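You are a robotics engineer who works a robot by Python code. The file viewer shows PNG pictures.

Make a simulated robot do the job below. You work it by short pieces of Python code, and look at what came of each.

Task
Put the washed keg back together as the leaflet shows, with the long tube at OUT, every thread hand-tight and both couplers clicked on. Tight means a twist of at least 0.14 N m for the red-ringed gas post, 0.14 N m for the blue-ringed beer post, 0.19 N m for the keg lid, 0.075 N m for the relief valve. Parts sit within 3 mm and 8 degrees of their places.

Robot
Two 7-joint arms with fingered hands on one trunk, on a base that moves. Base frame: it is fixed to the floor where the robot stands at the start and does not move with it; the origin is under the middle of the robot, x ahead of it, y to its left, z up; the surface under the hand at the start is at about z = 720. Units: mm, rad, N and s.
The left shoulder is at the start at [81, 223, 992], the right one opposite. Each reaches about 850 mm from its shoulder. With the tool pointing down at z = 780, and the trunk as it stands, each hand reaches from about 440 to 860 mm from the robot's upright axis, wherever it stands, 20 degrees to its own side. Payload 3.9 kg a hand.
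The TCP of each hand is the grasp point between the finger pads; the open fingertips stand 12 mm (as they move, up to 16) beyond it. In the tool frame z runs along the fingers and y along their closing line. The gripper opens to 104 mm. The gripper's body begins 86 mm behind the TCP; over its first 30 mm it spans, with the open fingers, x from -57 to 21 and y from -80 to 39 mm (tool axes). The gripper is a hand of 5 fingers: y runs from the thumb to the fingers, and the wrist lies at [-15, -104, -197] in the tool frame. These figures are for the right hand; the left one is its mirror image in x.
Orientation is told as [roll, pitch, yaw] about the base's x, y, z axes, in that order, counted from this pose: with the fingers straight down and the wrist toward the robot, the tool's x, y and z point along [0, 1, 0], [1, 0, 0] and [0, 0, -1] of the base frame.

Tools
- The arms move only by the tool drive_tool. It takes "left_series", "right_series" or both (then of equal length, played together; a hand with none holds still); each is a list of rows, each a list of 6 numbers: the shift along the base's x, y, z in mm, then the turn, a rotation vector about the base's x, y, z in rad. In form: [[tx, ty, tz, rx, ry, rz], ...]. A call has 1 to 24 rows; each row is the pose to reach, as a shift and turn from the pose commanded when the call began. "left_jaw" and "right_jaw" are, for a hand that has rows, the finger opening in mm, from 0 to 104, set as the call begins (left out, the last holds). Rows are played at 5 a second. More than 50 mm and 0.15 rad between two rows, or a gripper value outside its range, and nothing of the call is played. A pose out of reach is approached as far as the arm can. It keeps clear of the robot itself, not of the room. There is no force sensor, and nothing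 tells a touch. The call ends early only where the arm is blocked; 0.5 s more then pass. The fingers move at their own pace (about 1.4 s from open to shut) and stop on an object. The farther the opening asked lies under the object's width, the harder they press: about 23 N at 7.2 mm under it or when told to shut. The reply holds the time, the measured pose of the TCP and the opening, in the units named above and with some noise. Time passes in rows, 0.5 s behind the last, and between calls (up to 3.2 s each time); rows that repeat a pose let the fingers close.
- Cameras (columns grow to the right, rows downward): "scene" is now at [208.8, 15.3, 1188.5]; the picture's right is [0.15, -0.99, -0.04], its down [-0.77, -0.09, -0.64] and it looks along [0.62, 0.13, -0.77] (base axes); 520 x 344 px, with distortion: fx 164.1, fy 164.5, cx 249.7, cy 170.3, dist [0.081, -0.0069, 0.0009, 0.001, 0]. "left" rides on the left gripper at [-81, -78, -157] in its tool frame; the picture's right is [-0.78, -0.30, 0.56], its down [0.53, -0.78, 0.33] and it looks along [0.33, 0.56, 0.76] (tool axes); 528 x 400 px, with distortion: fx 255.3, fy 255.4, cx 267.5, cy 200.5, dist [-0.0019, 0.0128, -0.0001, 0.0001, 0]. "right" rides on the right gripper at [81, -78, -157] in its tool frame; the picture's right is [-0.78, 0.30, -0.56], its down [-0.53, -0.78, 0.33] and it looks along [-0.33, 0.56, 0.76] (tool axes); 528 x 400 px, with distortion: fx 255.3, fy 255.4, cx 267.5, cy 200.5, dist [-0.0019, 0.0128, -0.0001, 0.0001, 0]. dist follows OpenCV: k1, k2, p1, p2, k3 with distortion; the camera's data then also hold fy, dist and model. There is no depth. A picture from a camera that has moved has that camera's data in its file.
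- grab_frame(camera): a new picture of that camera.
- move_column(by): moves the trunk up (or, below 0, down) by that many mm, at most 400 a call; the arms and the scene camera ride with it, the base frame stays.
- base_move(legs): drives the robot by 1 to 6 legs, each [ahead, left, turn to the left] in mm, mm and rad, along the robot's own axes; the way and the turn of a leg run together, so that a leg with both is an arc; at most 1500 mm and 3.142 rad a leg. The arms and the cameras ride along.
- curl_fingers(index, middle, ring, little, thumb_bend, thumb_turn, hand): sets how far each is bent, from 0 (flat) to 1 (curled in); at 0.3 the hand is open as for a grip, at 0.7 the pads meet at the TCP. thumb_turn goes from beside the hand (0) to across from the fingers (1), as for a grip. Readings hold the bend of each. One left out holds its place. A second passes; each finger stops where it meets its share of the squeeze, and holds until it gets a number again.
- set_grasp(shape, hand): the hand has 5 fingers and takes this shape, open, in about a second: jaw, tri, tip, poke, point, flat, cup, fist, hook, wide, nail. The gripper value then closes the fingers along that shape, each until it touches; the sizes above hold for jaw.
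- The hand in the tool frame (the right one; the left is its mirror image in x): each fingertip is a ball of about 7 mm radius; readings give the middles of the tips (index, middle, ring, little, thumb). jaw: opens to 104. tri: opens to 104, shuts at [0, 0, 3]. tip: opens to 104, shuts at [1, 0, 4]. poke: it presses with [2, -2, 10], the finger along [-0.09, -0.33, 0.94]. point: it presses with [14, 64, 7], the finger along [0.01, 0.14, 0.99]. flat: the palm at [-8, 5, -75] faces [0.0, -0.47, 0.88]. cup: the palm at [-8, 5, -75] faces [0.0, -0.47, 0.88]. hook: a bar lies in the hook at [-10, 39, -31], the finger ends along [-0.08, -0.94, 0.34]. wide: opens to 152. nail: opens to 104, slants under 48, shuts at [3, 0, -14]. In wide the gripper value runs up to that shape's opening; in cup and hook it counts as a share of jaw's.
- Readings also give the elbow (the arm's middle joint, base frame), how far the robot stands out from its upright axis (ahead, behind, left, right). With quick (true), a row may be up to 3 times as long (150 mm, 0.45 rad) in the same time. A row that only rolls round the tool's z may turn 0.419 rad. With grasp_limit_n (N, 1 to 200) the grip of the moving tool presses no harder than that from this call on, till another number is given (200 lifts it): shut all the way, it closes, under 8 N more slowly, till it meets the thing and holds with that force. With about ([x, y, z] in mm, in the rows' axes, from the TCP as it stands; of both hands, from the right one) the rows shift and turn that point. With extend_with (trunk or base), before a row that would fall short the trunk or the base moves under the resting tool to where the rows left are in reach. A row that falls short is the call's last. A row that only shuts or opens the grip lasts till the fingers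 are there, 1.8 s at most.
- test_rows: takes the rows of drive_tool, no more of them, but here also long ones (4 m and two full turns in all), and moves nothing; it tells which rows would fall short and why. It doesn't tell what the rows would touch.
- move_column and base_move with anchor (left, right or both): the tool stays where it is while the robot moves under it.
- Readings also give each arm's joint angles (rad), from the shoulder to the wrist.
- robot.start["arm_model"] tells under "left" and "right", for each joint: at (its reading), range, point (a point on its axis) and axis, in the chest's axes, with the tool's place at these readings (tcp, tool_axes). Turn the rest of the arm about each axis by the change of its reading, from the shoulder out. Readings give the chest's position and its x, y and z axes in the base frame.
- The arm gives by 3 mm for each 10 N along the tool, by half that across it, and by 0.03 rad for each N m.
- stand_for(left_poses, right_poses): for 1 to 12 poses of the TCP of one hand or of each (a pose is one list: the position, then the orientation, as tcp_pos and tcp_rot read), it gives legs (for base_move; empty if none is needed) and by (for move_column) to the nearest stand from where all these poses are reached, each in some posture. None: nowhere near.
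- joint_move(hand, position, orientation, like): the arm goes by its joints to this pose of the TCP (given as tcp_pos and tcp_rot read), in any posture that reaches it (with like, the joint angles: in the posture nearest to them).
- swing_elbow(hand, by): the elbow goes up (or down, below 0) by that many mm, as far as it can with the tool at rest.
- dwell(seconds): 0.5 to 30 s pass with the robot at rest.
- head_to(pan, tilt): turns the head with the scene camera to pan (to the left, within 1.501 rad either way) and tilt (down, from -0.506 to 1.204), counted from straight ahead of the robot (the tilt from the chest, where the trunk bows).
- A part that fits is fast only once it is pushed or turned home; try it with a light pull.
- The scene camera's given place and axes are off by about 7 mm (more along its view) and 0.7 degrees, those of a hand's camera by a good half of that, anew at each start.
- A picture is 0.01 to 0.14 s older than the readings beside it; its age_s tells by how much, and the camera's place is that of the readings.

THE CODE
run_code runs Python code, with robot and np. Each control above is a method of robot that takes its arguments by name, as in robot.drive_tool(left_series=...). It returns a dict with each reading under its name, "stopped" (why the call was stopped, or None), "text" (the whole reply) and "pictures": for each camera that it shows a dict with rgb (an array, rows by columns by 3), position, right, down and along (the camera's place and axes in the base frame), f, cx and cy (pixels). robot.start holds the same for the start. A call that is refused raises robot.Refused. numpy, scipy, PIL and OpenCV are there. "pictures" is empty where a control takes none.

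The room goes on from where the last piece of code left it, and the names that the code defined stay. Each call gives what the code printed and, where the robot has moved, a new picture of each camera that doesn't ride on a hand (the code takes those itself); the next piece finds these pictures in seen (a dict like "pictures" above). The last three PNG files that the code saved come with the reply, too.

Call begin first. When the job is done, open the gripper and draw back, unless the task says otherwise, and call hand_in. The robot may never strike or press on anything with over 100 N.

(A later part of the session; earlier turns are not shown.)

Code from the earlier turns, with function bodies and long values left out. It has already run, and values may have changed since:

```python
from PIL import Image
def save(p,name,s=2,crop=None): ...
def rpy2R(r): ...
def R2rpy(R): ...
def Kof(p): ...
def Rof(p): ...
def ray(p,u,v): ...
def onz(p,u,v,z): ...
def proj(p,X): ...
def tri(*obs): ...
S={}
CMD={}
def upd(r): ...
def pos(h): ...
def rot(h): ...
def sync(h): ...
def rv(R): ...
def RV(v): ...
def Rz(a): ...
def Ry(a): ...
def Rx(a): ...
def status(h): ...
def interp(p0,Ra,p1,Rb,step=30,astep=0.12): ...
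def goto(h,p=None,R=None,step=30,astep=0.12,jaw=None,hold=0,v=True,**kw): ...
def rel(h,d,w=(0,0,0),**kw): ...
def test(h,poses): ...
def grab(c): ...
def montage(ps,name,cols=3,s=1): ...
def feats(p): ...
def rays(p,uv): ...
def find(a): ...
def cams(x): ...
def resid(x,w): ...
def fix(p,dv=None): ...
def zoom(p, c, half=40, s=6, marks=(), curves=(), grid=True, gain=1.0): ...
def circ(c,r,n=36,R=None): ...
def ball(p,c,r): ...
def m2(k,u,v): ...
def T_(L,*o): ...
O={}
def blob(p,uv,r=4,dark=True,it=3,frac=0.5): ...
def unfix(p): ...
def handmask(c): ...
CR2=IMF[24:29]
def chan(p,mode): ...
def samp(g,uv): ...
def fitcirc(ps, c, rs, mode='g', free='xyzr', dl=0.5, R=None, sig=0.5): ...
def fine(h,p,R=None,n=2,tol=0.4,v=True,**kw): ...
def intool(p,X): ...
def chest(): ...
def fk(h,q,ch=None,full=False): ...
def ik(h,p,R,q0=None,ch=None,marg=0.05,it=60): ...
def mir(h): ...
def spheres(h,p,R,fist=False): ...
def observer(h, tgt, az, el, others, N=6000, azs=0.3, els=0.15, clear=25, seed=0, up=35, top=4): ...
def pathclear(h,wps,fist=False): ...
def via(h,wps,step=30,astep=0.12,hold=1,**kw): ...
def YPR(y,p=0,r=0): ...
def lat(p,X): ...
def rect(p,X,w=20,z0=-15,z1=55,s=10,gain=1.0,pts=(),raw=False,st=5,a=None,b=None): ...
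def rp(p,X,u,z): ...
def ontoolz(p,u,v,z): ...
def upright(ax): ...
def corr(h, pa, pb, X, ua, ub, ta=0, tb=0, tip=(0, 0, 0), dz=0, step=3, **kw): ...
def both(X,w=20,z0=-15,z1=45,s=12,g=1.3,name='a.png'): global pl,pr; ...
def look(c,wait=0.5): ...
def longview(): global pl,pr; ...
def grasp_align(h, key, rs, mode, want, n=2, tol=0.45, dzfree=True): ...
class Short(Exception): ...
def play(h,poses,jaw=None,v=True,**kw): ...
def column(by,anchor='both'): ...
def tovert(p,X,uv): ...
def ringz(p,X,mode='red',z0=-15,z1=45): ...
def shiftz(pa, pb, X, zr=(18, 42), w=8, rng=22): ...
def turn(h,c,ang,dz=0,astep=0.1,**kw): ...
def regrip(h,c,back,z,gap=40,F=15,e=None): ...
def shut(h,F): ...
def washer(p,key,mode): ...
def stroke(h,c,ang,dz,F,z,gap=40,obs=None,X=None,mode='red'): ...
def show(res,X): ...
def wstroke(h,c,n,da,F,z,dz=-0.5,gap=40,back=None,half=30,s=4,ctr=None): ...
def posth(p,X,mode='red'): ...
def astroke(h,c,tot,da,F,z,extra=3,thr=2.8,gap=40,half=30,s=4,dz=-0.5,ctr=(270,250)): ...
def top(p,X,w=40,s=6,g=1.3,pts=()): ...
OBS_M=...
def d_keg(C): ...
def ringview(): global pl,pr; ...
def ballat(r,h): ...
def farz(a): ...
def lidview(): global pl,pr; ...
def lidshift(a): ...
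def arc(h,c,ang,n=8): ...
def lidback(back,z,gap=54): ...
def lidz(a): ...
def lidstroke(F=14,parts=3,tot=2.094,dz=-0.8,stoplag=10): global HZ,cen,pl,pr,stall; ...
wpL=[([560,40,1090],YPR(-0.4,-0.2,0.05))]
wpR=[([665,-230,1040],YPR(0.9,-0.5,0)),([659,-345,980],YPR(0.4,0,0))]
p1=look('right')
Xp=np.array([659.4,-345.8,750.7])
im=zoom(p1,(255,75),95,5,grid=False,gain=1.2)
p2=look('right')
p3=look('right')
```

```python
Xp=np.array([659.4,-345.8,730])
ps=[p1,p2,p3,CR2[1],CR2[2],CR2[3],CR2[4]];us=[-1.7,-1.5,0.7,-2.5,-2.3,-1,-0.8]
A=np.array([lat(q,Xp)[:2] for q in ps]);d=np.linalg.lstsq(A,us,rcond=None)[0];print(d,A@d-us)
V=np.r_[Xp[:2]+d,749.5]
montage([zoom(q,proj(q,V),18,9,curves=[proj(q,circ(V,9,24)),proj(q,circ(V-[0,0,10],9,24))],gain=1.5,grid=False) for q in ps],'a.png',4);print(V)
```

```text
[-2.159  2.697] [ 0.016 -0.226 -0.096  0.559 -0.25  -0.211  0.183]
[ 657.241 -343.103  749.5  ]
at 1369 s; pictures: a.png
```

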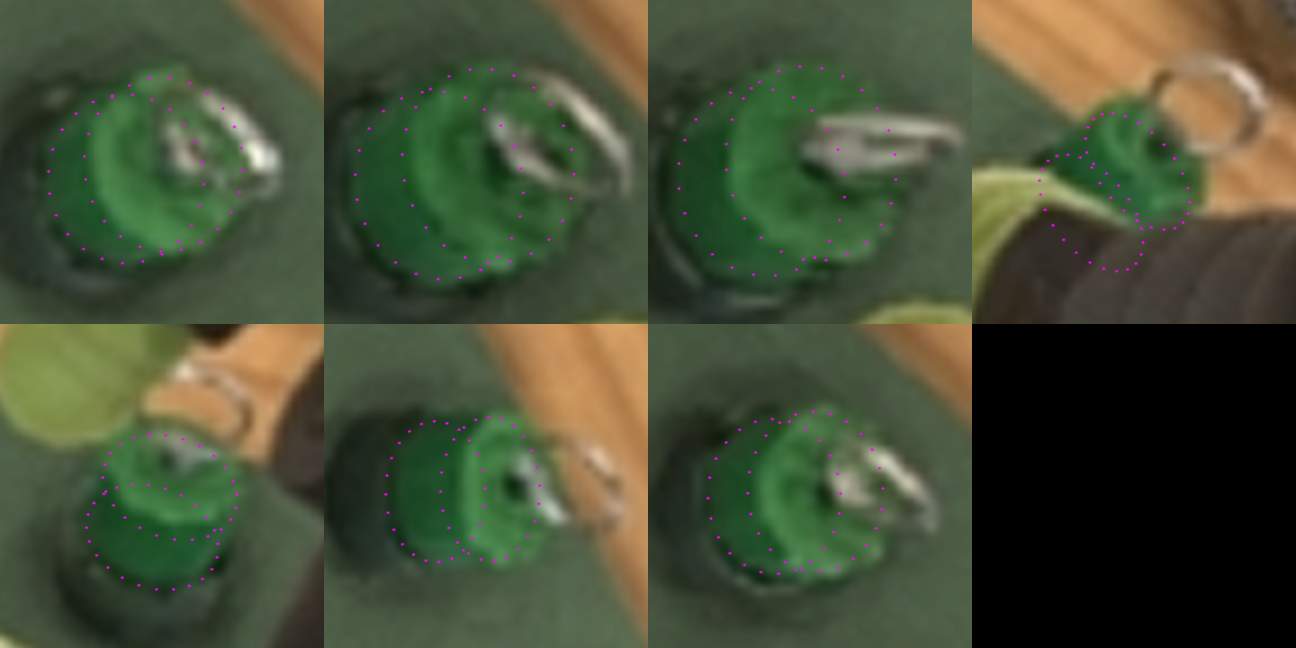

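```python
O['prv']=np.array([657.7,-343.4,751.0])
Rg=YPR(0.4)
want=np.array([0,1.2,0.0])
goto('right',O['prv']-Rg@want+[0,0,38],Rg,hold=1,v=False)
goto('right',O['prv']-Rg@want+[0,0,10],Rg,step=10,hold=1)
p4=look('right');print(p4['tips'],intool(p4,O['prv']))
def vz(q,V,half=32,s=9): return zoom(q,proj(q,V),half,s,curves=[proj(q,circ(V,9.3,24)),proj(q,circ(V-[0,0,11],9.3,24))],marks=[proj(q,V+[0,0,2])],gain=1.5)
montage([vz(p4,O['prv'])],'a.png',1)
```

```text
right t 1373.2 pos [ 655.5 -342.9  761.3] rpy [0.008 0.004 0.403] gap 40.1 err [-1.1  1.   0.3] [0.006 0.007 0.003] stopped None
[[  8.   27.2   3.9]
 [ -8.3  27.3   3.1]
 [-25.6  -6.8 -55.5]
 [-35.5  -7.8 -62. ]
 [ -0.1 -28.9   3.2]] [-1.416  3.274  8.643]
at 1374 s; pictures: scene, a.png
```

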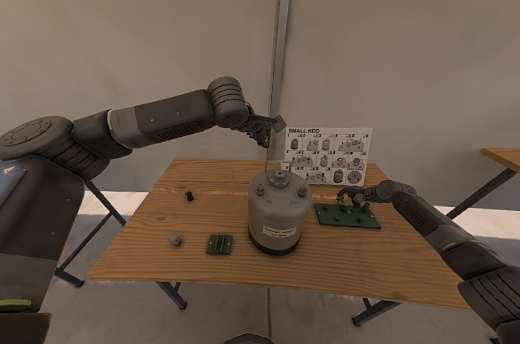

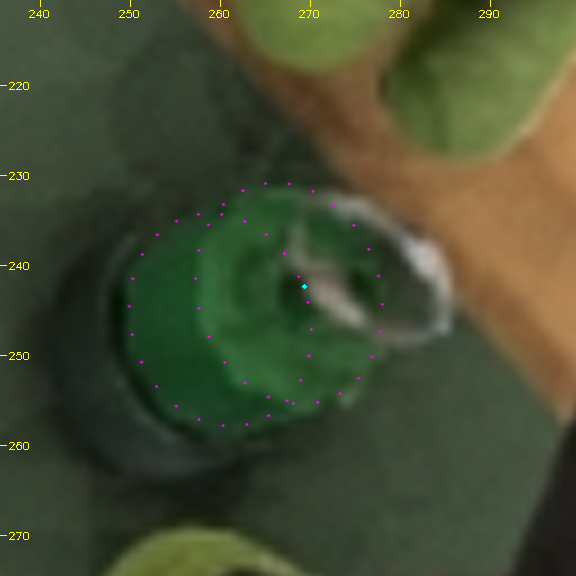

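```python
e=intool(p4,O['prv']);rel('right',p4['R']@(e-want)*[0.8,0.8,1],hold=1)
p5=look('right');print(intool(p5,O['prv']))
montage([vz(p5,O['prv'],40,8)],'a.png',1)
```

```text
right t 1374.3 pos [ 655.4 -345.1  751.3] rpy [0.008 0.004 0.405] gap 40.1 err [-3.1 -0.9 -1. ] [0.006 0.007 0.005] stopped None
[-0.306  1.289 -0.034]
at 1375 s; pictures: scene, a.png
```

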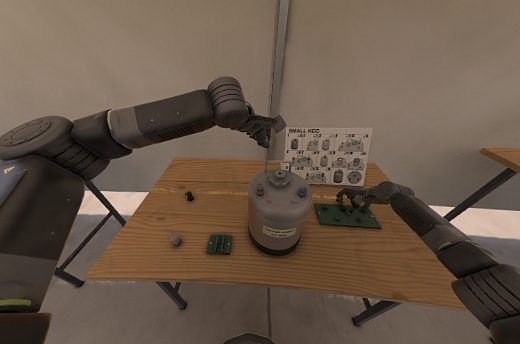

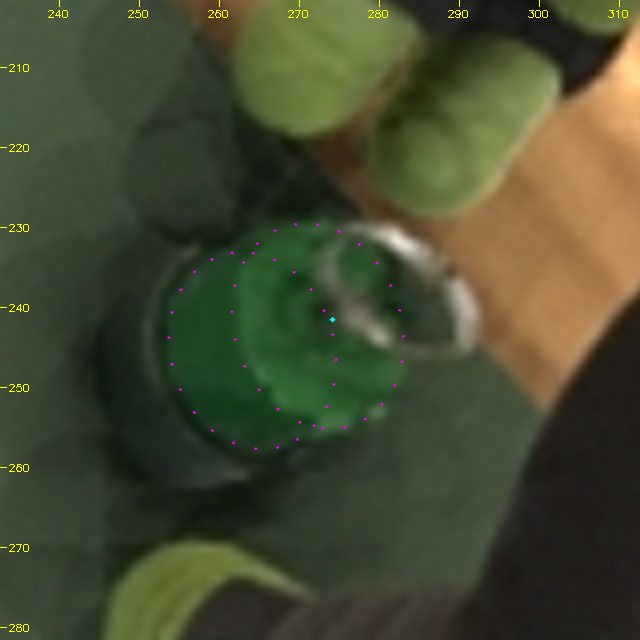

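```python
rel('right',[0,0,-0.5],jaw=24,hold=2,v=False)
shut('right',8);p6=look('right');status('right');print(p6['tips'][[0,1,4]],intool(p6,O['prv']))
montage([vz(p6,O['prv'],40,8)],'a.png',1)
```

```text
right t 1378.5 pos [ 656.6 -343.9  750.8] rpy [0.008 0.004 0.403] gap 10.8 err [-1.9  0.3 -1. ] [0.006 0.007 0.003] stopped None
[[  8.   12.1   3.6]
 [ -9.3  11.3   4.4]
 [  0.  -14.    2.8]] [ 1.051  1.249 -0.021]
at 1378 s; pictures: scene, a.png
```

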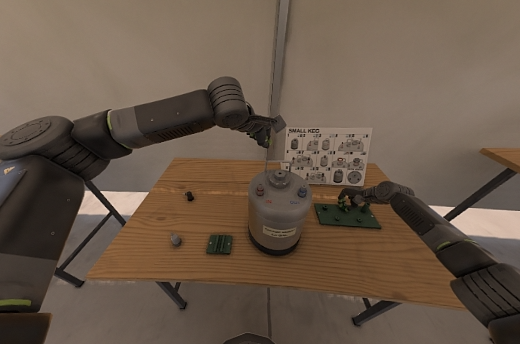

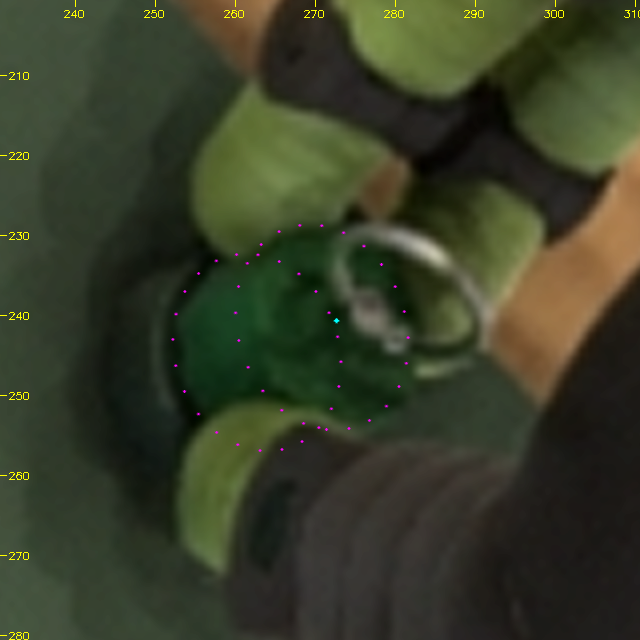

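```python
rel('right',[0,0,16],step=3,hold=1,v=False);p7=look('right')
rel('right',[0,0,50],step=10,hold=1);p8=look('right')
Vt=intool(p6,O['prv'])
montage([zoom(q,(270,242),40,7,gain=1.6) for q in (p6,p7,p8)],'a.png',3);print(p8['tips'][[0,1,4]])
```

```text
right t 1382.9 pos [ 658.5 -342.1  816.2] rpy [0.008 0.004 0.405] gap 8.7 err [-0.   2.1 -1.6] [0.006 0.007 0.005] stopped None
[[  8.4  12.3   4.2]
 [ -8.   12.    4.3]
 [ -1.4 -14.9   3.3]]
at 1383 s; pictures: scene, a.png
```

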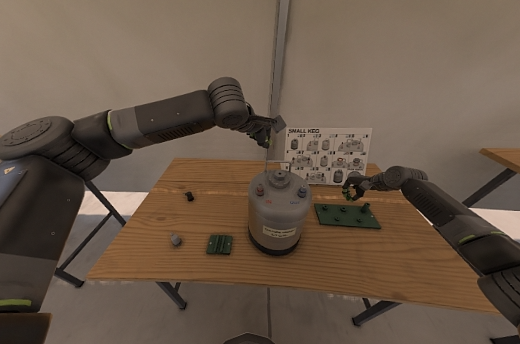

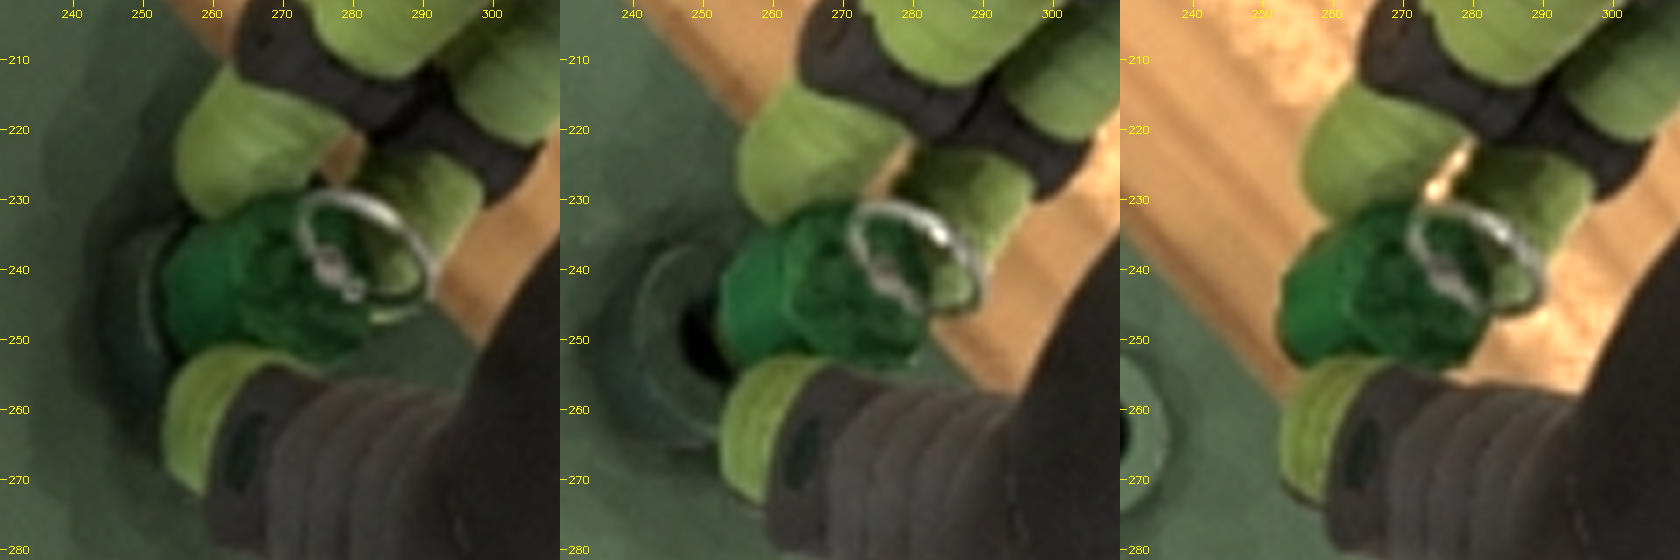

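```python
via('right',[([650,-330,1000],YPR(0.5)),([620,-240,1075],YPR(0.8))],grasp_limit_n=10)
column(65)
pathclear('left',[OBS_M],True);test('left',[OBS_M])
wpL=[([630,70,1060],YPR(-1.0,-0.6,0.05)),OBS_M];pathclear('left',wpL,True)
via('left',wpL)
pl=look('left');print(pl['position'])
H=O['hole'];X=H.copy()
montage([pl['rgb'],rect(pl,X,25,-15,45,8,1.3)],'a.png',2)
```

```text
right t 1386.5 pos [ 621.5 -239.6 1074.6] rpy [ 0.004 -0.001  0.801] gap 10.0 err [ 1.5  0.4 -0.4] [0.004 0.002 0.001] stopped None
column None [-330.0, 62.0] [ 559.9   40.5 1092. ] [ 622.2 -241.6 1073.2]
clear keg 39 other 199
every row is in reach
left fingertips at the last pose, as now bent (base frame): [[636.0, 102.0, 1055.0], [650.0, 106.0, 1053.0], [662.0, 117.0, 1055.0], [673.0, 122.0, 1059.0], [633.0, 56.0, 1046.0]]
clear keg 43 other 201
left t 1390.9 pos [ 654.8   60.  1020.2] rpy [ 0.051 -0.848 -1.336] gap 0.0 err [-0.4  0.5  0.2] [ 0.002 -0.    -0.005] stopped None
[ 531.062  195.278 1061.559]
at 1391 s; pictures: scene, a.png
```

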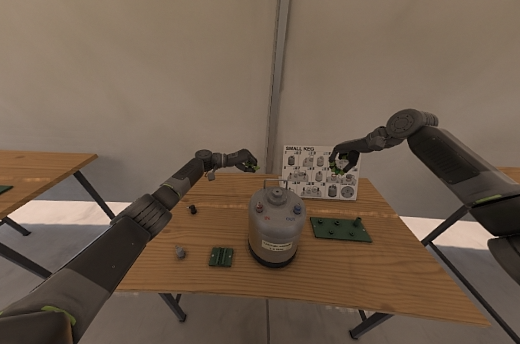

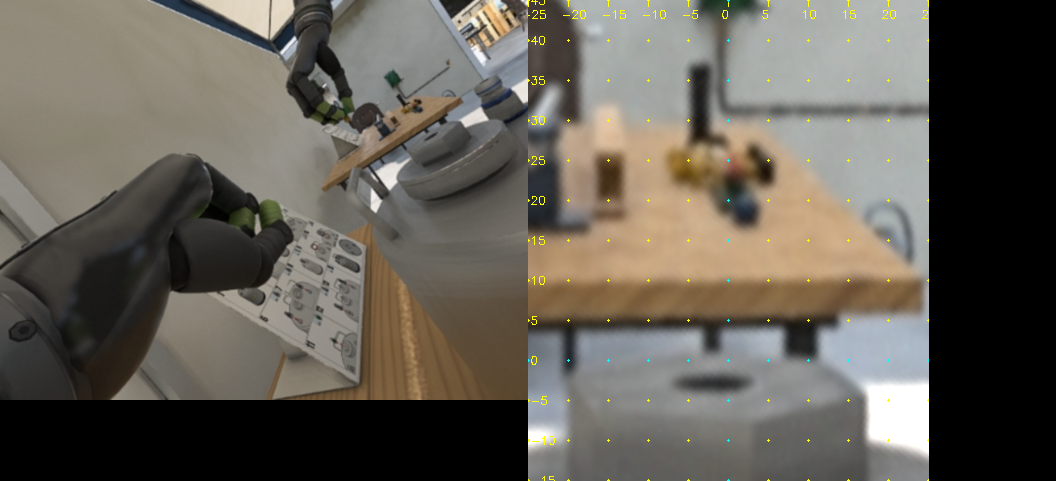

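```python
H=np.array([538.2,-30.0,1011.3]);X=H.copy()
wp=[([560,-100,1075],YPR(1.0)),(H+[0,0,48],YPR(1.57))]
pathclear('right',wp);test('right',wp+[(H+[0,0,48],YPR(0.0))])
via('right',wp)
a1=look('left');r1=look('right',0)
pathclear('right',[(H+[0,0,48],YPR(0.0))])
via('right',[(H+[0,0,48],YPR(0.0))])
a2=look('left');r2=look('right',0)
montage([rect(q,X,25,-8,70,11,1.3,pts=[r_['tcp']+r_['R']@np.array([0,0,z]) for z in (0,10,20,30)]) for q,r_ in((a1,r1),(a2,r2))],'a.png',2);print(S['right_elbow'])
```

```text
clear keg 55 other 70
every row is in reach
right fingertips at the last pose, as now bent (base frame): [[549.0, -21.0, 1056.0], [548.0, -38.0, 1056.0], [534.0, -54.0, 1125.0], [533.0, -66.0, 1130.0], [523.0, -29.0, 1057.0]]
right t 1394.9 pos [ 539.3  -32.4 1058.7] rpy [0.002 0.003 1.571] gap 8.7 err [ 1.1 -2.4 -0.6] [-0.003  0.002  0.001] stopped None
clear keg 49 other 70
right t 1398.7 pos [ 538.3  -28.7 1060.7] rpy [-0.002  0.003  0.004] gap 8.7 err [0.1 1.3 1.4] [-0.002  0.003  0.004] stopped None
[325.6, -316.7, 1175.9]
at 1399 s; pictures: scene, a.png
```

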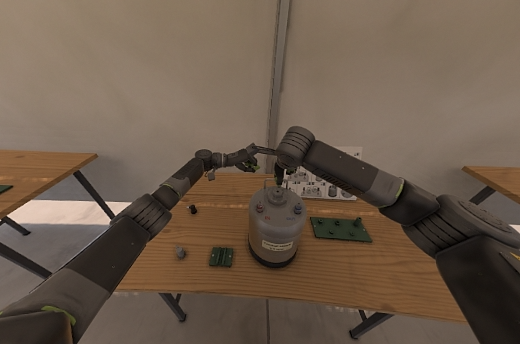

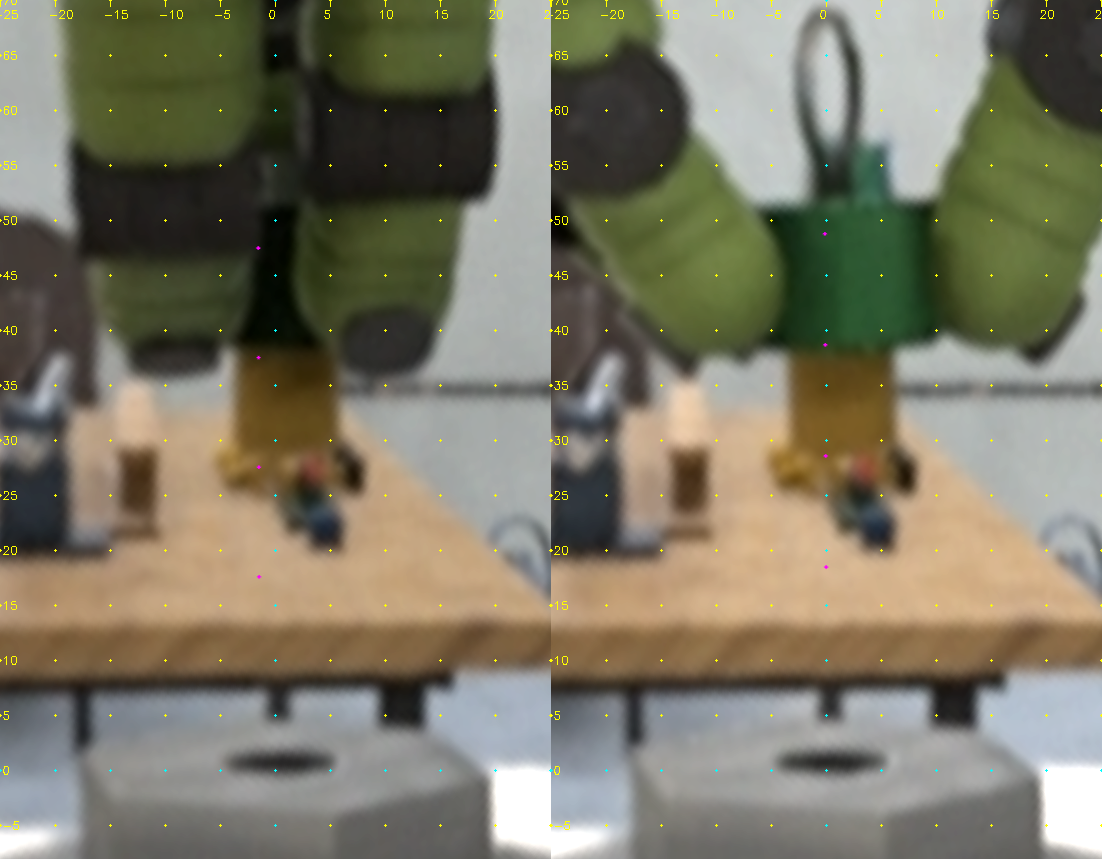

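```python
via('right',[(H+[0.8,0,31],YPR(0.9))],step=8)
pl=look('left');pr=look('right',0)
tp=lambda r_:[r_['tcp']+r_['R']@np.array([0,0,z]) for z in (-3,10,20)]
montage([rect(pl,X,20,-8,50,14,1.3,pts=tp(pr)),rect(pr,X,20,-15,55,14,1.6,pts=tp(pr))],'a.png',2);print(lat(pl,X),lat(pr,X))
```

```text
right t 1401.2 pos [ 537.7  -30.7 1044.1] rpy [0.002 0.002 0.902] gap 8.8 err [-1.3 -0.7  1.8] [-0.     0.003  0.002] stopped None
[-0.999 -0.035  0.   ] [ 0.1   -0.995  0.   ]
at 1402 s; pictures: scene, a.png
```

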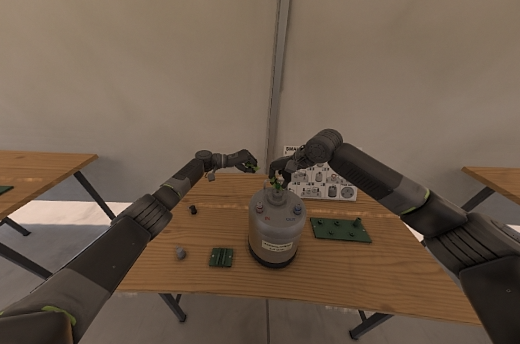

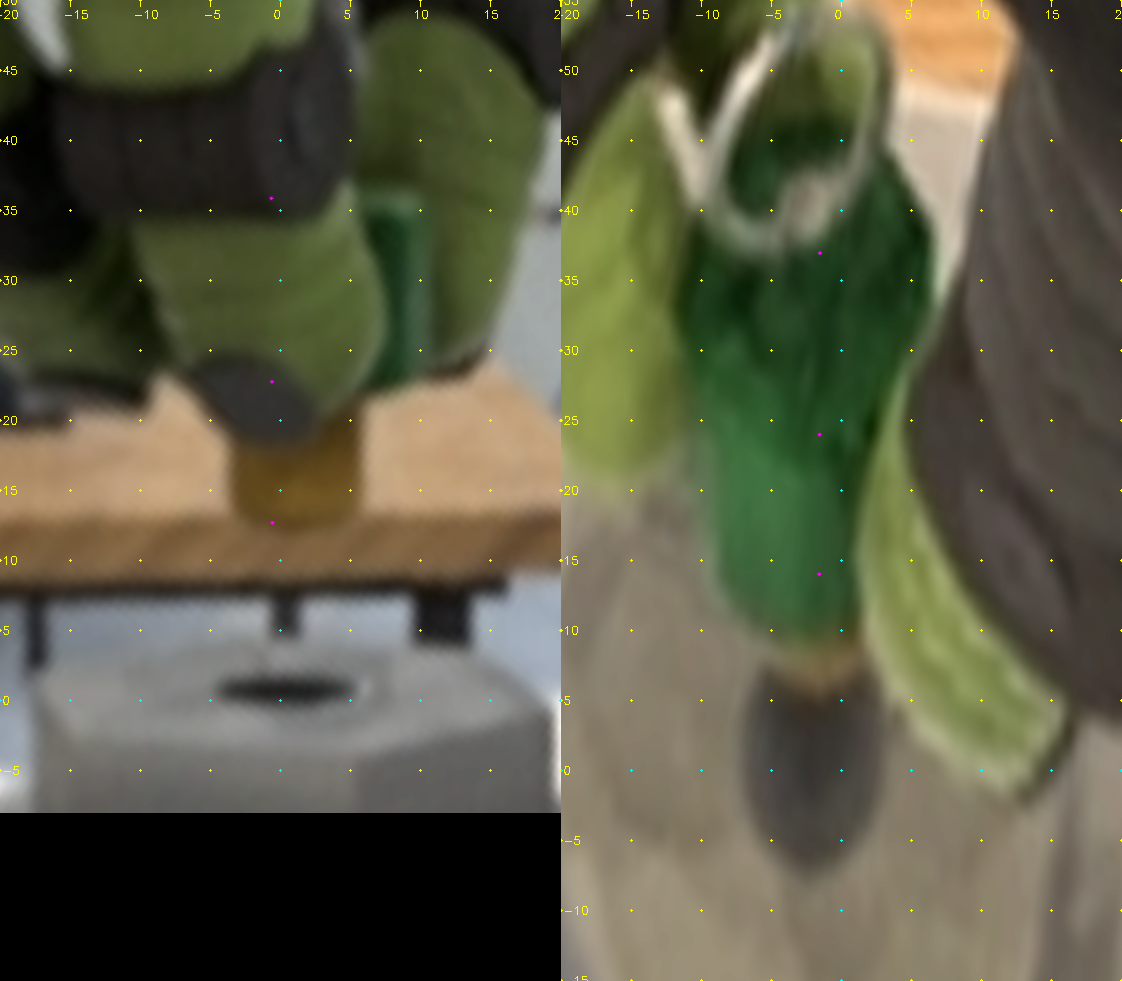

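```python
corr('right',pl,pr,X,0.75,0.4,-0.02,-0.03,tip=(0,0,20),dz=-8.5)
def vview():
    global pl,pr
    pl=look('left');pr=look('right',0)
    montage([rect(pl,X,16,-8,40,16,1.4),rect(pr,X,16,-15,45,16,1.7)],'a.png',2);print(pr['tcp'],CMD['right'][0])
vview()
```

```text
shift [0.734 0.476] turn [ 0.032 -0.019  0.   ]
right t 1403.4 pos [ 537.8  -30.8 1034.1] rpy [ 0.006 -0.035  0.899] gap 9.5 err [-1.6 -0.6  0.3] [-0.001  0.002 -0.001] stopped None
[ 538.53   -29.166 1034.155] [ 539.356  -30.165 1033.786]
at 1404 s; pictures: scene, a.png
```

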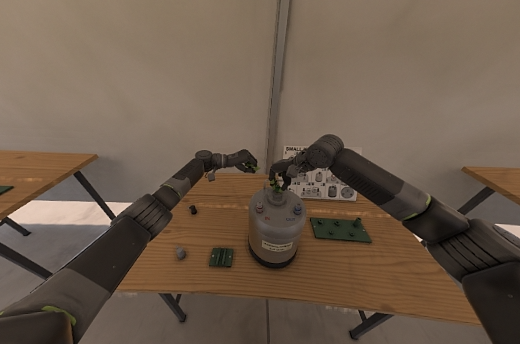

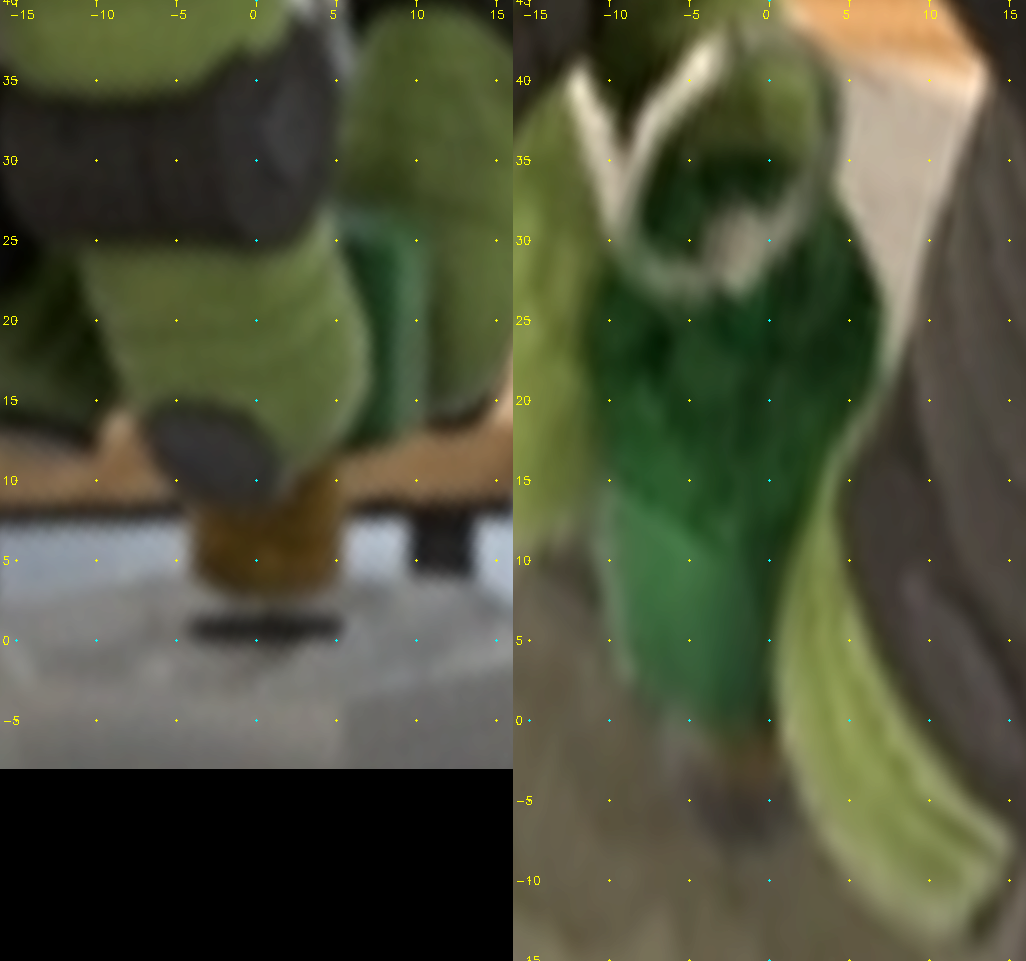

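```python
rel('right',[0,0,-7],step=1.2,hold=1);vview()
```

```text
right t 1405.5 pos [ 539.3  -30.4 1027.9] rpy [ 0.006 -0.035  0.899] gap 10.1 err [-0.1 -0.2  1.1] [-0.001  0.002 -0.001] stopped None
[ 540.7    -28.254 1028.159] [ 539.356  -30.165 1026.786]
at 1406 s; pictures: scene, a.png
```

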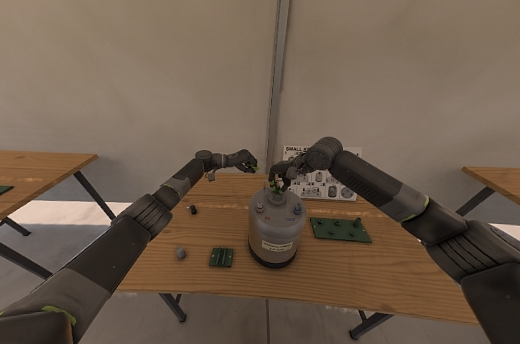

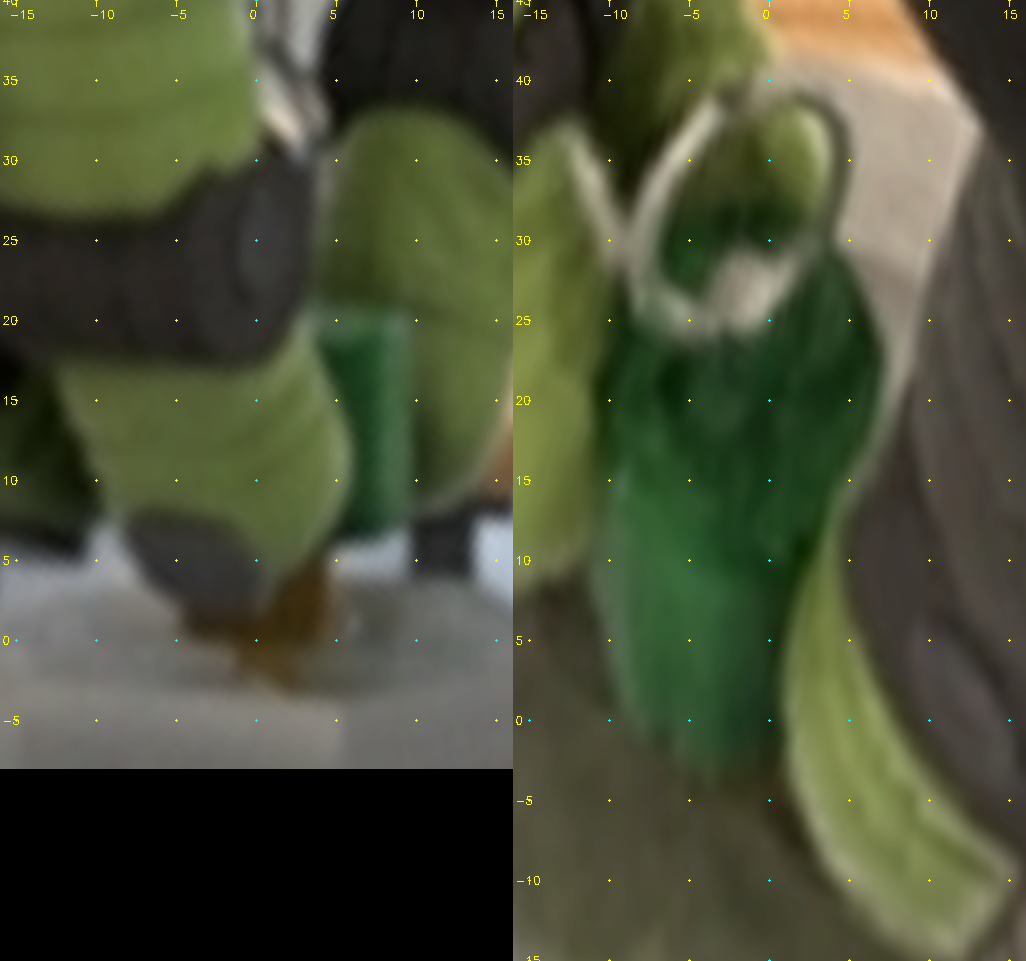

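```python
rel('right',[-0.8,0,-0.7],hold=1,v=False);vview();b0=pl;r0_=pr
Vt=np.array([0.6,0.6,0])
# axis: knob centre in tool frame from the pin
cen=(CMD['right'][0]+CMD['right'][1]@np.array([0.5,0.3,10]))[:2];print(cen)
turn('right',cen,-1.1,-0.4,astep=0.08)
pl=look('left');pr=look('right',0);print(pr['tips'][[0,1,4]],pr['tcp'])
montage([rect(b0,X,24,-8,45,12,1.4),rect(pl,X,24,-8,45,12,1.4)],'a.png',2)
montage([zoom(q,(270,242),40,7,gain=1.6) for q in (r0_,pr)],'b.png',2)
```

```text
[ 538.15   -29.96  1026.471] [ 538.556  -30.165 1026.086]
[538.54  -29.299]
right t 1410.2 pos [ 536.8  -29.5 1025.4] rpy [ 0.    -0.032 -0.196] gap 8.1 err [-1.   0.2 -0.3] [-0.004  0.006  0.004] stopped None
[[  8.8  11.9   4.3]
 [ -8.7  10.7   3.9]
 [  0.2 -14.2   3.5]] [ 537.448  -29.15  1025.66 ]
at 1411 s; pictures: scene, a.png, b.png
```

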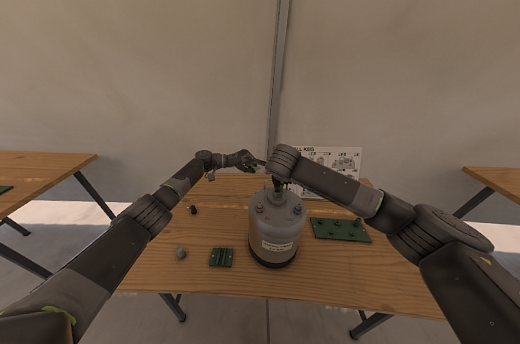

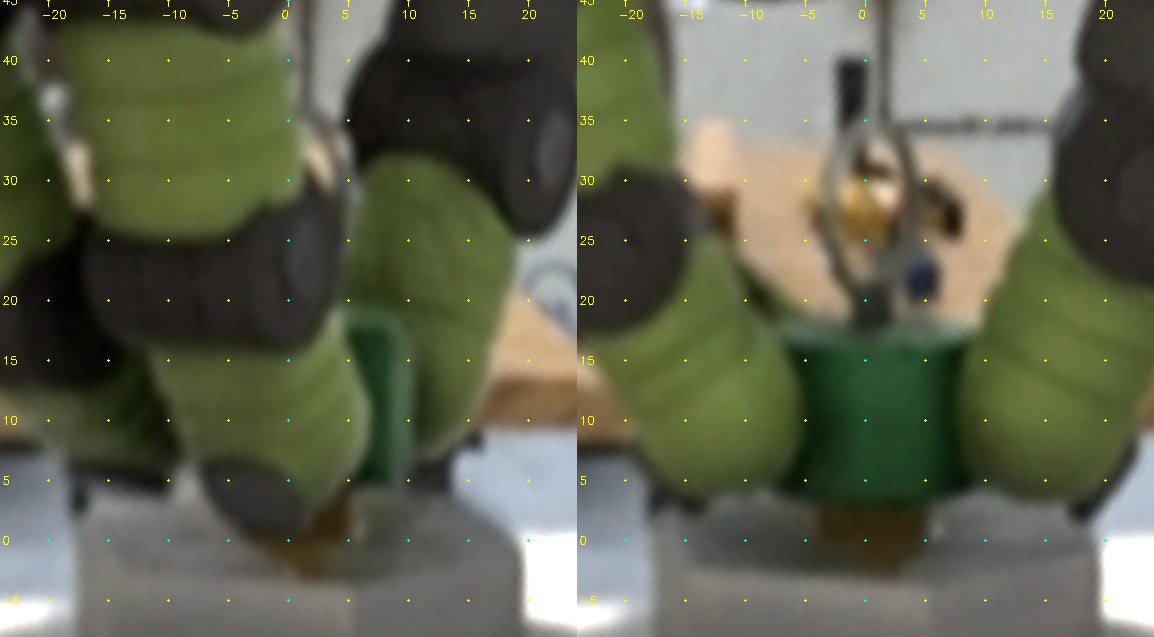

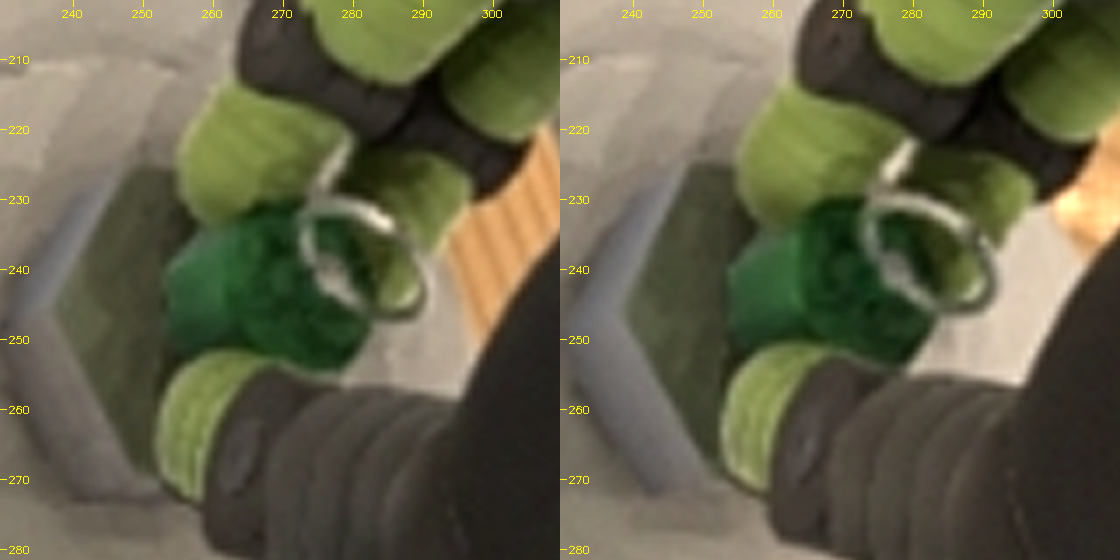

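```python
rel('right',[0,0,1.0],jaw=34,hold=3,v=False)
c0=look('left')
p0=CMD['right'][0]
goto('right',[cen[0],cen[1],1028.5],YPR(-0.2),hold=1)
print(pathclear('right',arc('right',cen,2.356)))
turn('right',cen,2.356,0,astep=0.14)
pl=look('left');pr=look('right',0);print(pr['tips'][[0,1,4]],pr['tcp'],S['right_elbow'])
montage([rect(c0,X,24,-8,45,12,1.4),rect(pl,X,24,-8,45,12,1.4)],'a.png',2)
Vk=np.array([538.2,-29.0,1028.5])
montage([vz(pr,Vk,40,8)],'b.png',1);print(intool(pr,Vk))
```

```text
right t 1413.8 pos [ 537.6  -28.9 1029.7] rpy [ 0.     0.004 -0.197] gap 32.8 err [-0.9  0.4  1.2] [0.001 0.004 0.003] stopped None
clear keg 24 other 61
24.499999999999773
right t 1417.7 pos [ 537.5  -27.8 1030.9] rpy [ 0.002 -0.005  2.161] gap 32.8 err [-1.   1.5  2.4] [0.003 0.004 0.005] stopped None
[[  8.5  24.4   4.6]
 [ -9.1  23.3   4.3]
 [ -0.5 -25.7   3. ]] [ 536.924  -26.949 1031.546] [337.9, -242.5, 1177.9]
[ 0.068 -2.417  3.044]
at 1418 s; pictures: scene, a.png, b.png
```

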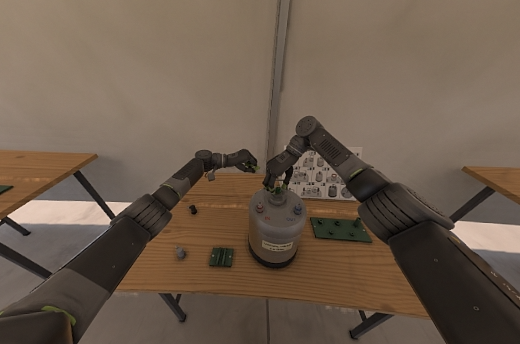

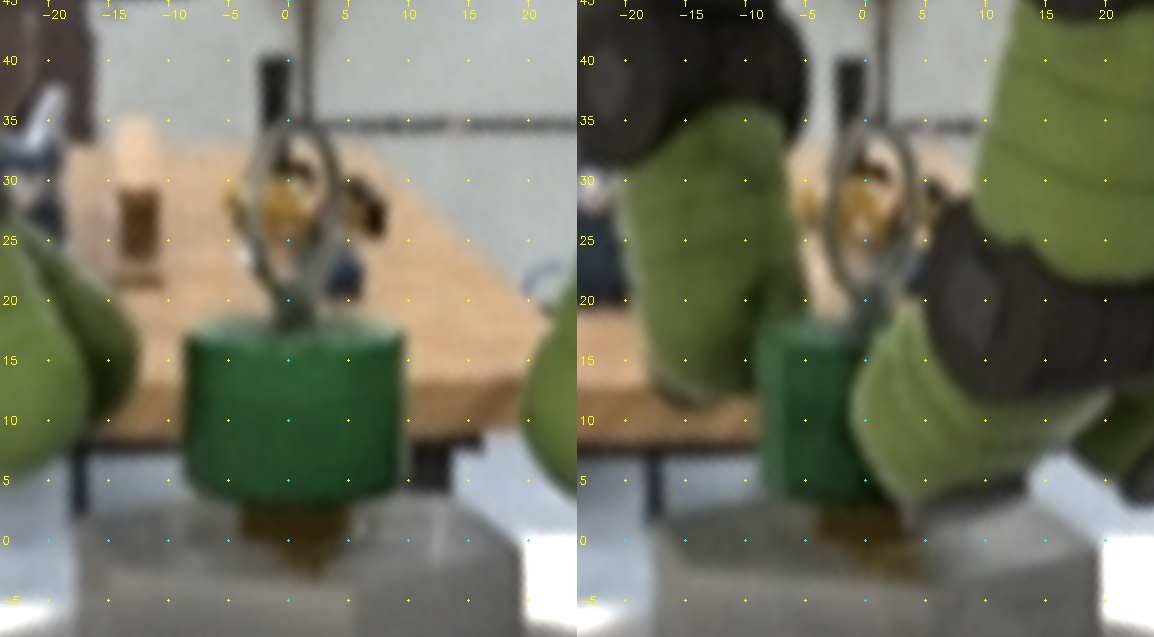

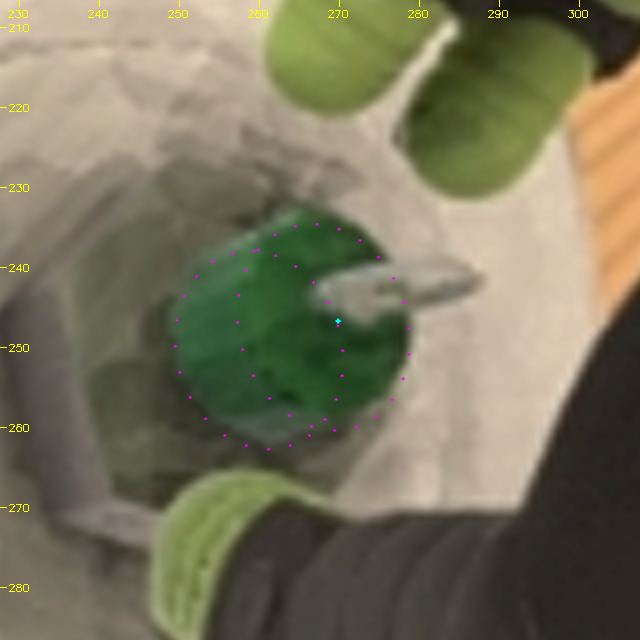

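```python
VZ=1028.3 # knob top
def vtop(a):
    im,us,zs=rect(a,X,6,5,26,8,raw=True);g=im.astype(float);gr=(g[...,1]-g[...,0]);m=(gr[:,(np.abs(us-0.5)>2.5)].mean(1))
    return zs[np.argmax(m>0.5*m.max())]
def vstroke(F=8,parts=3,tot=2.356,dz=-0.6,zt=-1.0,stop=2.8):
    global pl,pr,stall
    h='right';stall=False
    q=look(h);d=np.clip((VZ+zt)-q['tcp'][2],-4.5,4.5)
    if abs(d)>0.6: rel(h,[0,0,d],v=False)
    shut(h,F);qs=[look(h)];k=0
    print(' grip tcp',qs[0]['tcp'].round(1),'tips',qs[0]['tips'][[0,1,4]].ravel())
    for i in range(parts):
        turn(h,cen,-tot/parts,dz/parts,astep=0.09,v=False);q=look(h);qs.append(q);k+=1
        lag=1e3*rv(q['R']@CMD[h][1].T)[2];dx=q['tips'][4,0]-qs[0]['tips'][4,0]
        print('  yaw %.2f lag %5.1f'%(R2rpy(q['R'])[2],lag),'tips',q['tips'][[0,1,4],:2].ravel(),'pos',(q['tcp']-CMD[h][0]).round(1),'z %.1f'%q['tcp'][2])
        if abs(dx)>stop: print('  STALL?');stall=True;break
    rel(h,[0,0,1.2],jaw=34,hold=3,v=False);assert S['right_finger_gap']>28
    pl=look('left')
    turn(h,cen,k*tot/parts,0,astep=0.14,v=False)
    pr=look(h);qs.append(pr)
    return [zoom(q,(270,245),30,5,gain=1.6,grid=False) for q in qs]+[rect(pl,X,17,-6,38,9,1.4)]
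rel('right',pr['R']@np.array([0,-1.3,0])*[1,1,0],v=False)
ims=vstroke();montage(ims,'s2.png',6)
```

```text
grip tcp [ 539.3  -29.7 1027.3] tips [ 10.8  11.    5.2  -8.7  10.8   3.    0.2 -13.3   2.4]
  yaw 1.37 lag  -2.5 tips [  8.9  10.6  -8.6  12.1   0.2 -13.3] pos [0.7 0.1 0.3] z 1027.1
  yaw 0.59 lag   4.9 tips [ 10.1  11.3  -9.   12.    0.6 -12.6] pos [ 0.6 -0.6 -0.1] z 1026.5
  yaw -0.20 lag   2.6 tips [  8.4  11.   -9.2  11.4  -0.4 -12.9] pos [-0.2  0.   1.3] z 1027.8
at 1437 s; pictures: scene, s2.png
```

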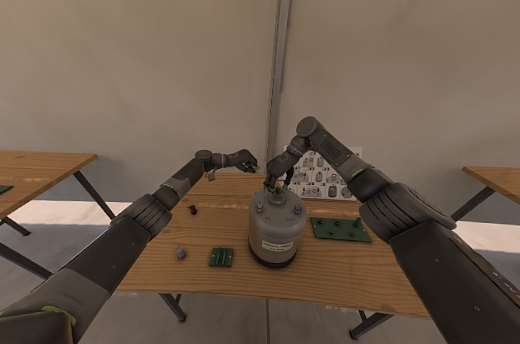

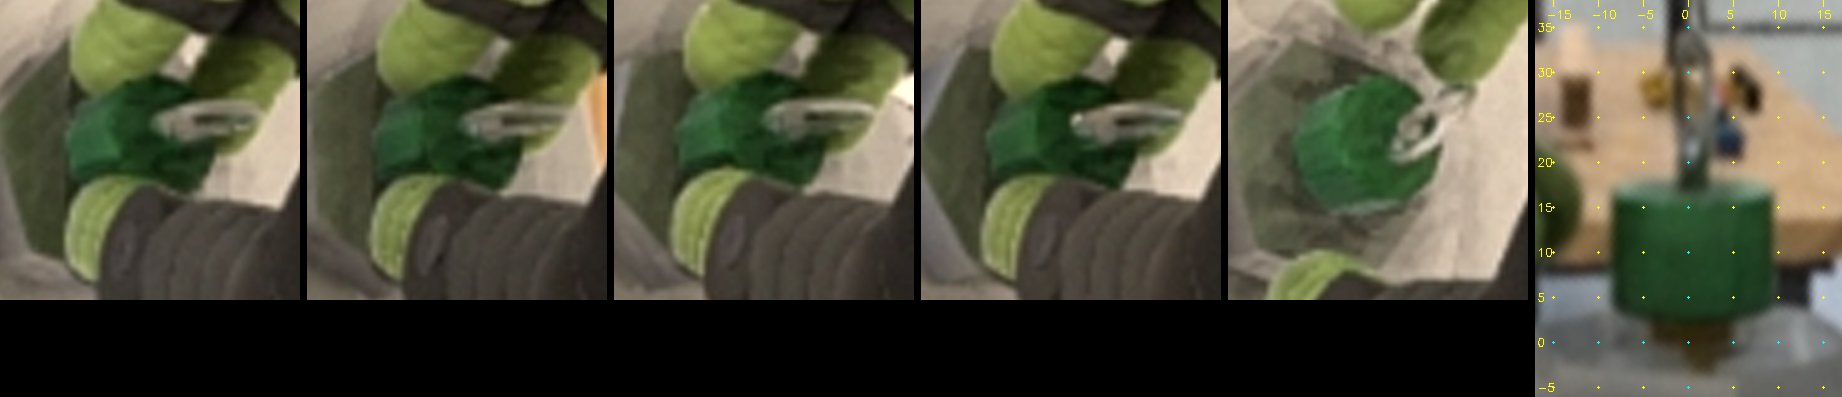

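```python
allims=[]
for i in range(3):
    VZ-=0.45
    ims=vstroke();allims+=[im[:300,:300] if k<len(ims)-1 else im[96:396,:300] for k,im in enumerate(ims)]+[ims[0]*0]*(6-len(ims))
    if stall:break
montage(allims,'s2.png',6);print(S['right_elbow'])
```

```text
grip tcp [ 539.5  -28.8 1027.3] tips [  8.5   9.7   5.6  -7.4  12.1   4.5  -0.2 -13.8   3. ]
  yaw 1.37 lag  -2.0 tips [  8.5   9.7  -9.6  12.2  -0.2 -13.8] pos [-1.1  1.2  1.3] z 1026.9
  yaw 0.58 lag  -5.5 tips [ 10.5  10.5  -8.4  11.9   1.3 -14. ] pos [ 0.9 -0.1  1.7] z 1027.2
  yaw -0.20 lag   1.8 tips [  9.   10.5  -9.3  12.2   0.2 -13.1] pos [0.3 1.  0.9] z 1026.2
 grip tcp [ 539.8  -28.9 1026.9] tips [  8.7  12.9   5.3  -9.3  10.4   2.7   0.2 -14.2   3.5]
  yaw 1.37 lag   1.0 tips [  8.8  10.1  -9.9  11.7  -1.  -13. ] pos [0.2 0.8 1.5] z 1026.1
  yaw 0.58 lag  -0.3 tips [  8.8  10.1 -10.6  10.   -0.4 -13.5] pos [1.1 1.1 2.2] z 1026.5
  yaw -0.20 lag   2.8 tips [  8.8  10.1  -8.   11.3  -0.4 -13.5] pos [-0.1 -0.3  1.8] z 1026.0
 grip tcp [ 541.2  -27.9 1025. ] tips [  9.2  13.5   3.7  -9.   10.    3.1   0.3 -14.5   2.8]
  yaw 1.37 lag   2.6 tips [  9.2  13.5  -8.7   9.9   0.5 -13.4] pos [1.6 0.5 1.3] z 1024.6
  yaw 0.59 lag   6.4 tips [  9.4  11.9  -9.5  10.9   0.5 -13.4] pos [1.3 0.3 2.4] z 1025.5
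  yaw -0.20 lag  -1.0 tips [  9.2  11.9  -9.4  11.6   0.5 -13.4] pos [-0.1 -0.8  2.8] z 1025.7
[336.0, -244.5, 1183.5]
at 1492 s; pictures: scene, s2.png
```

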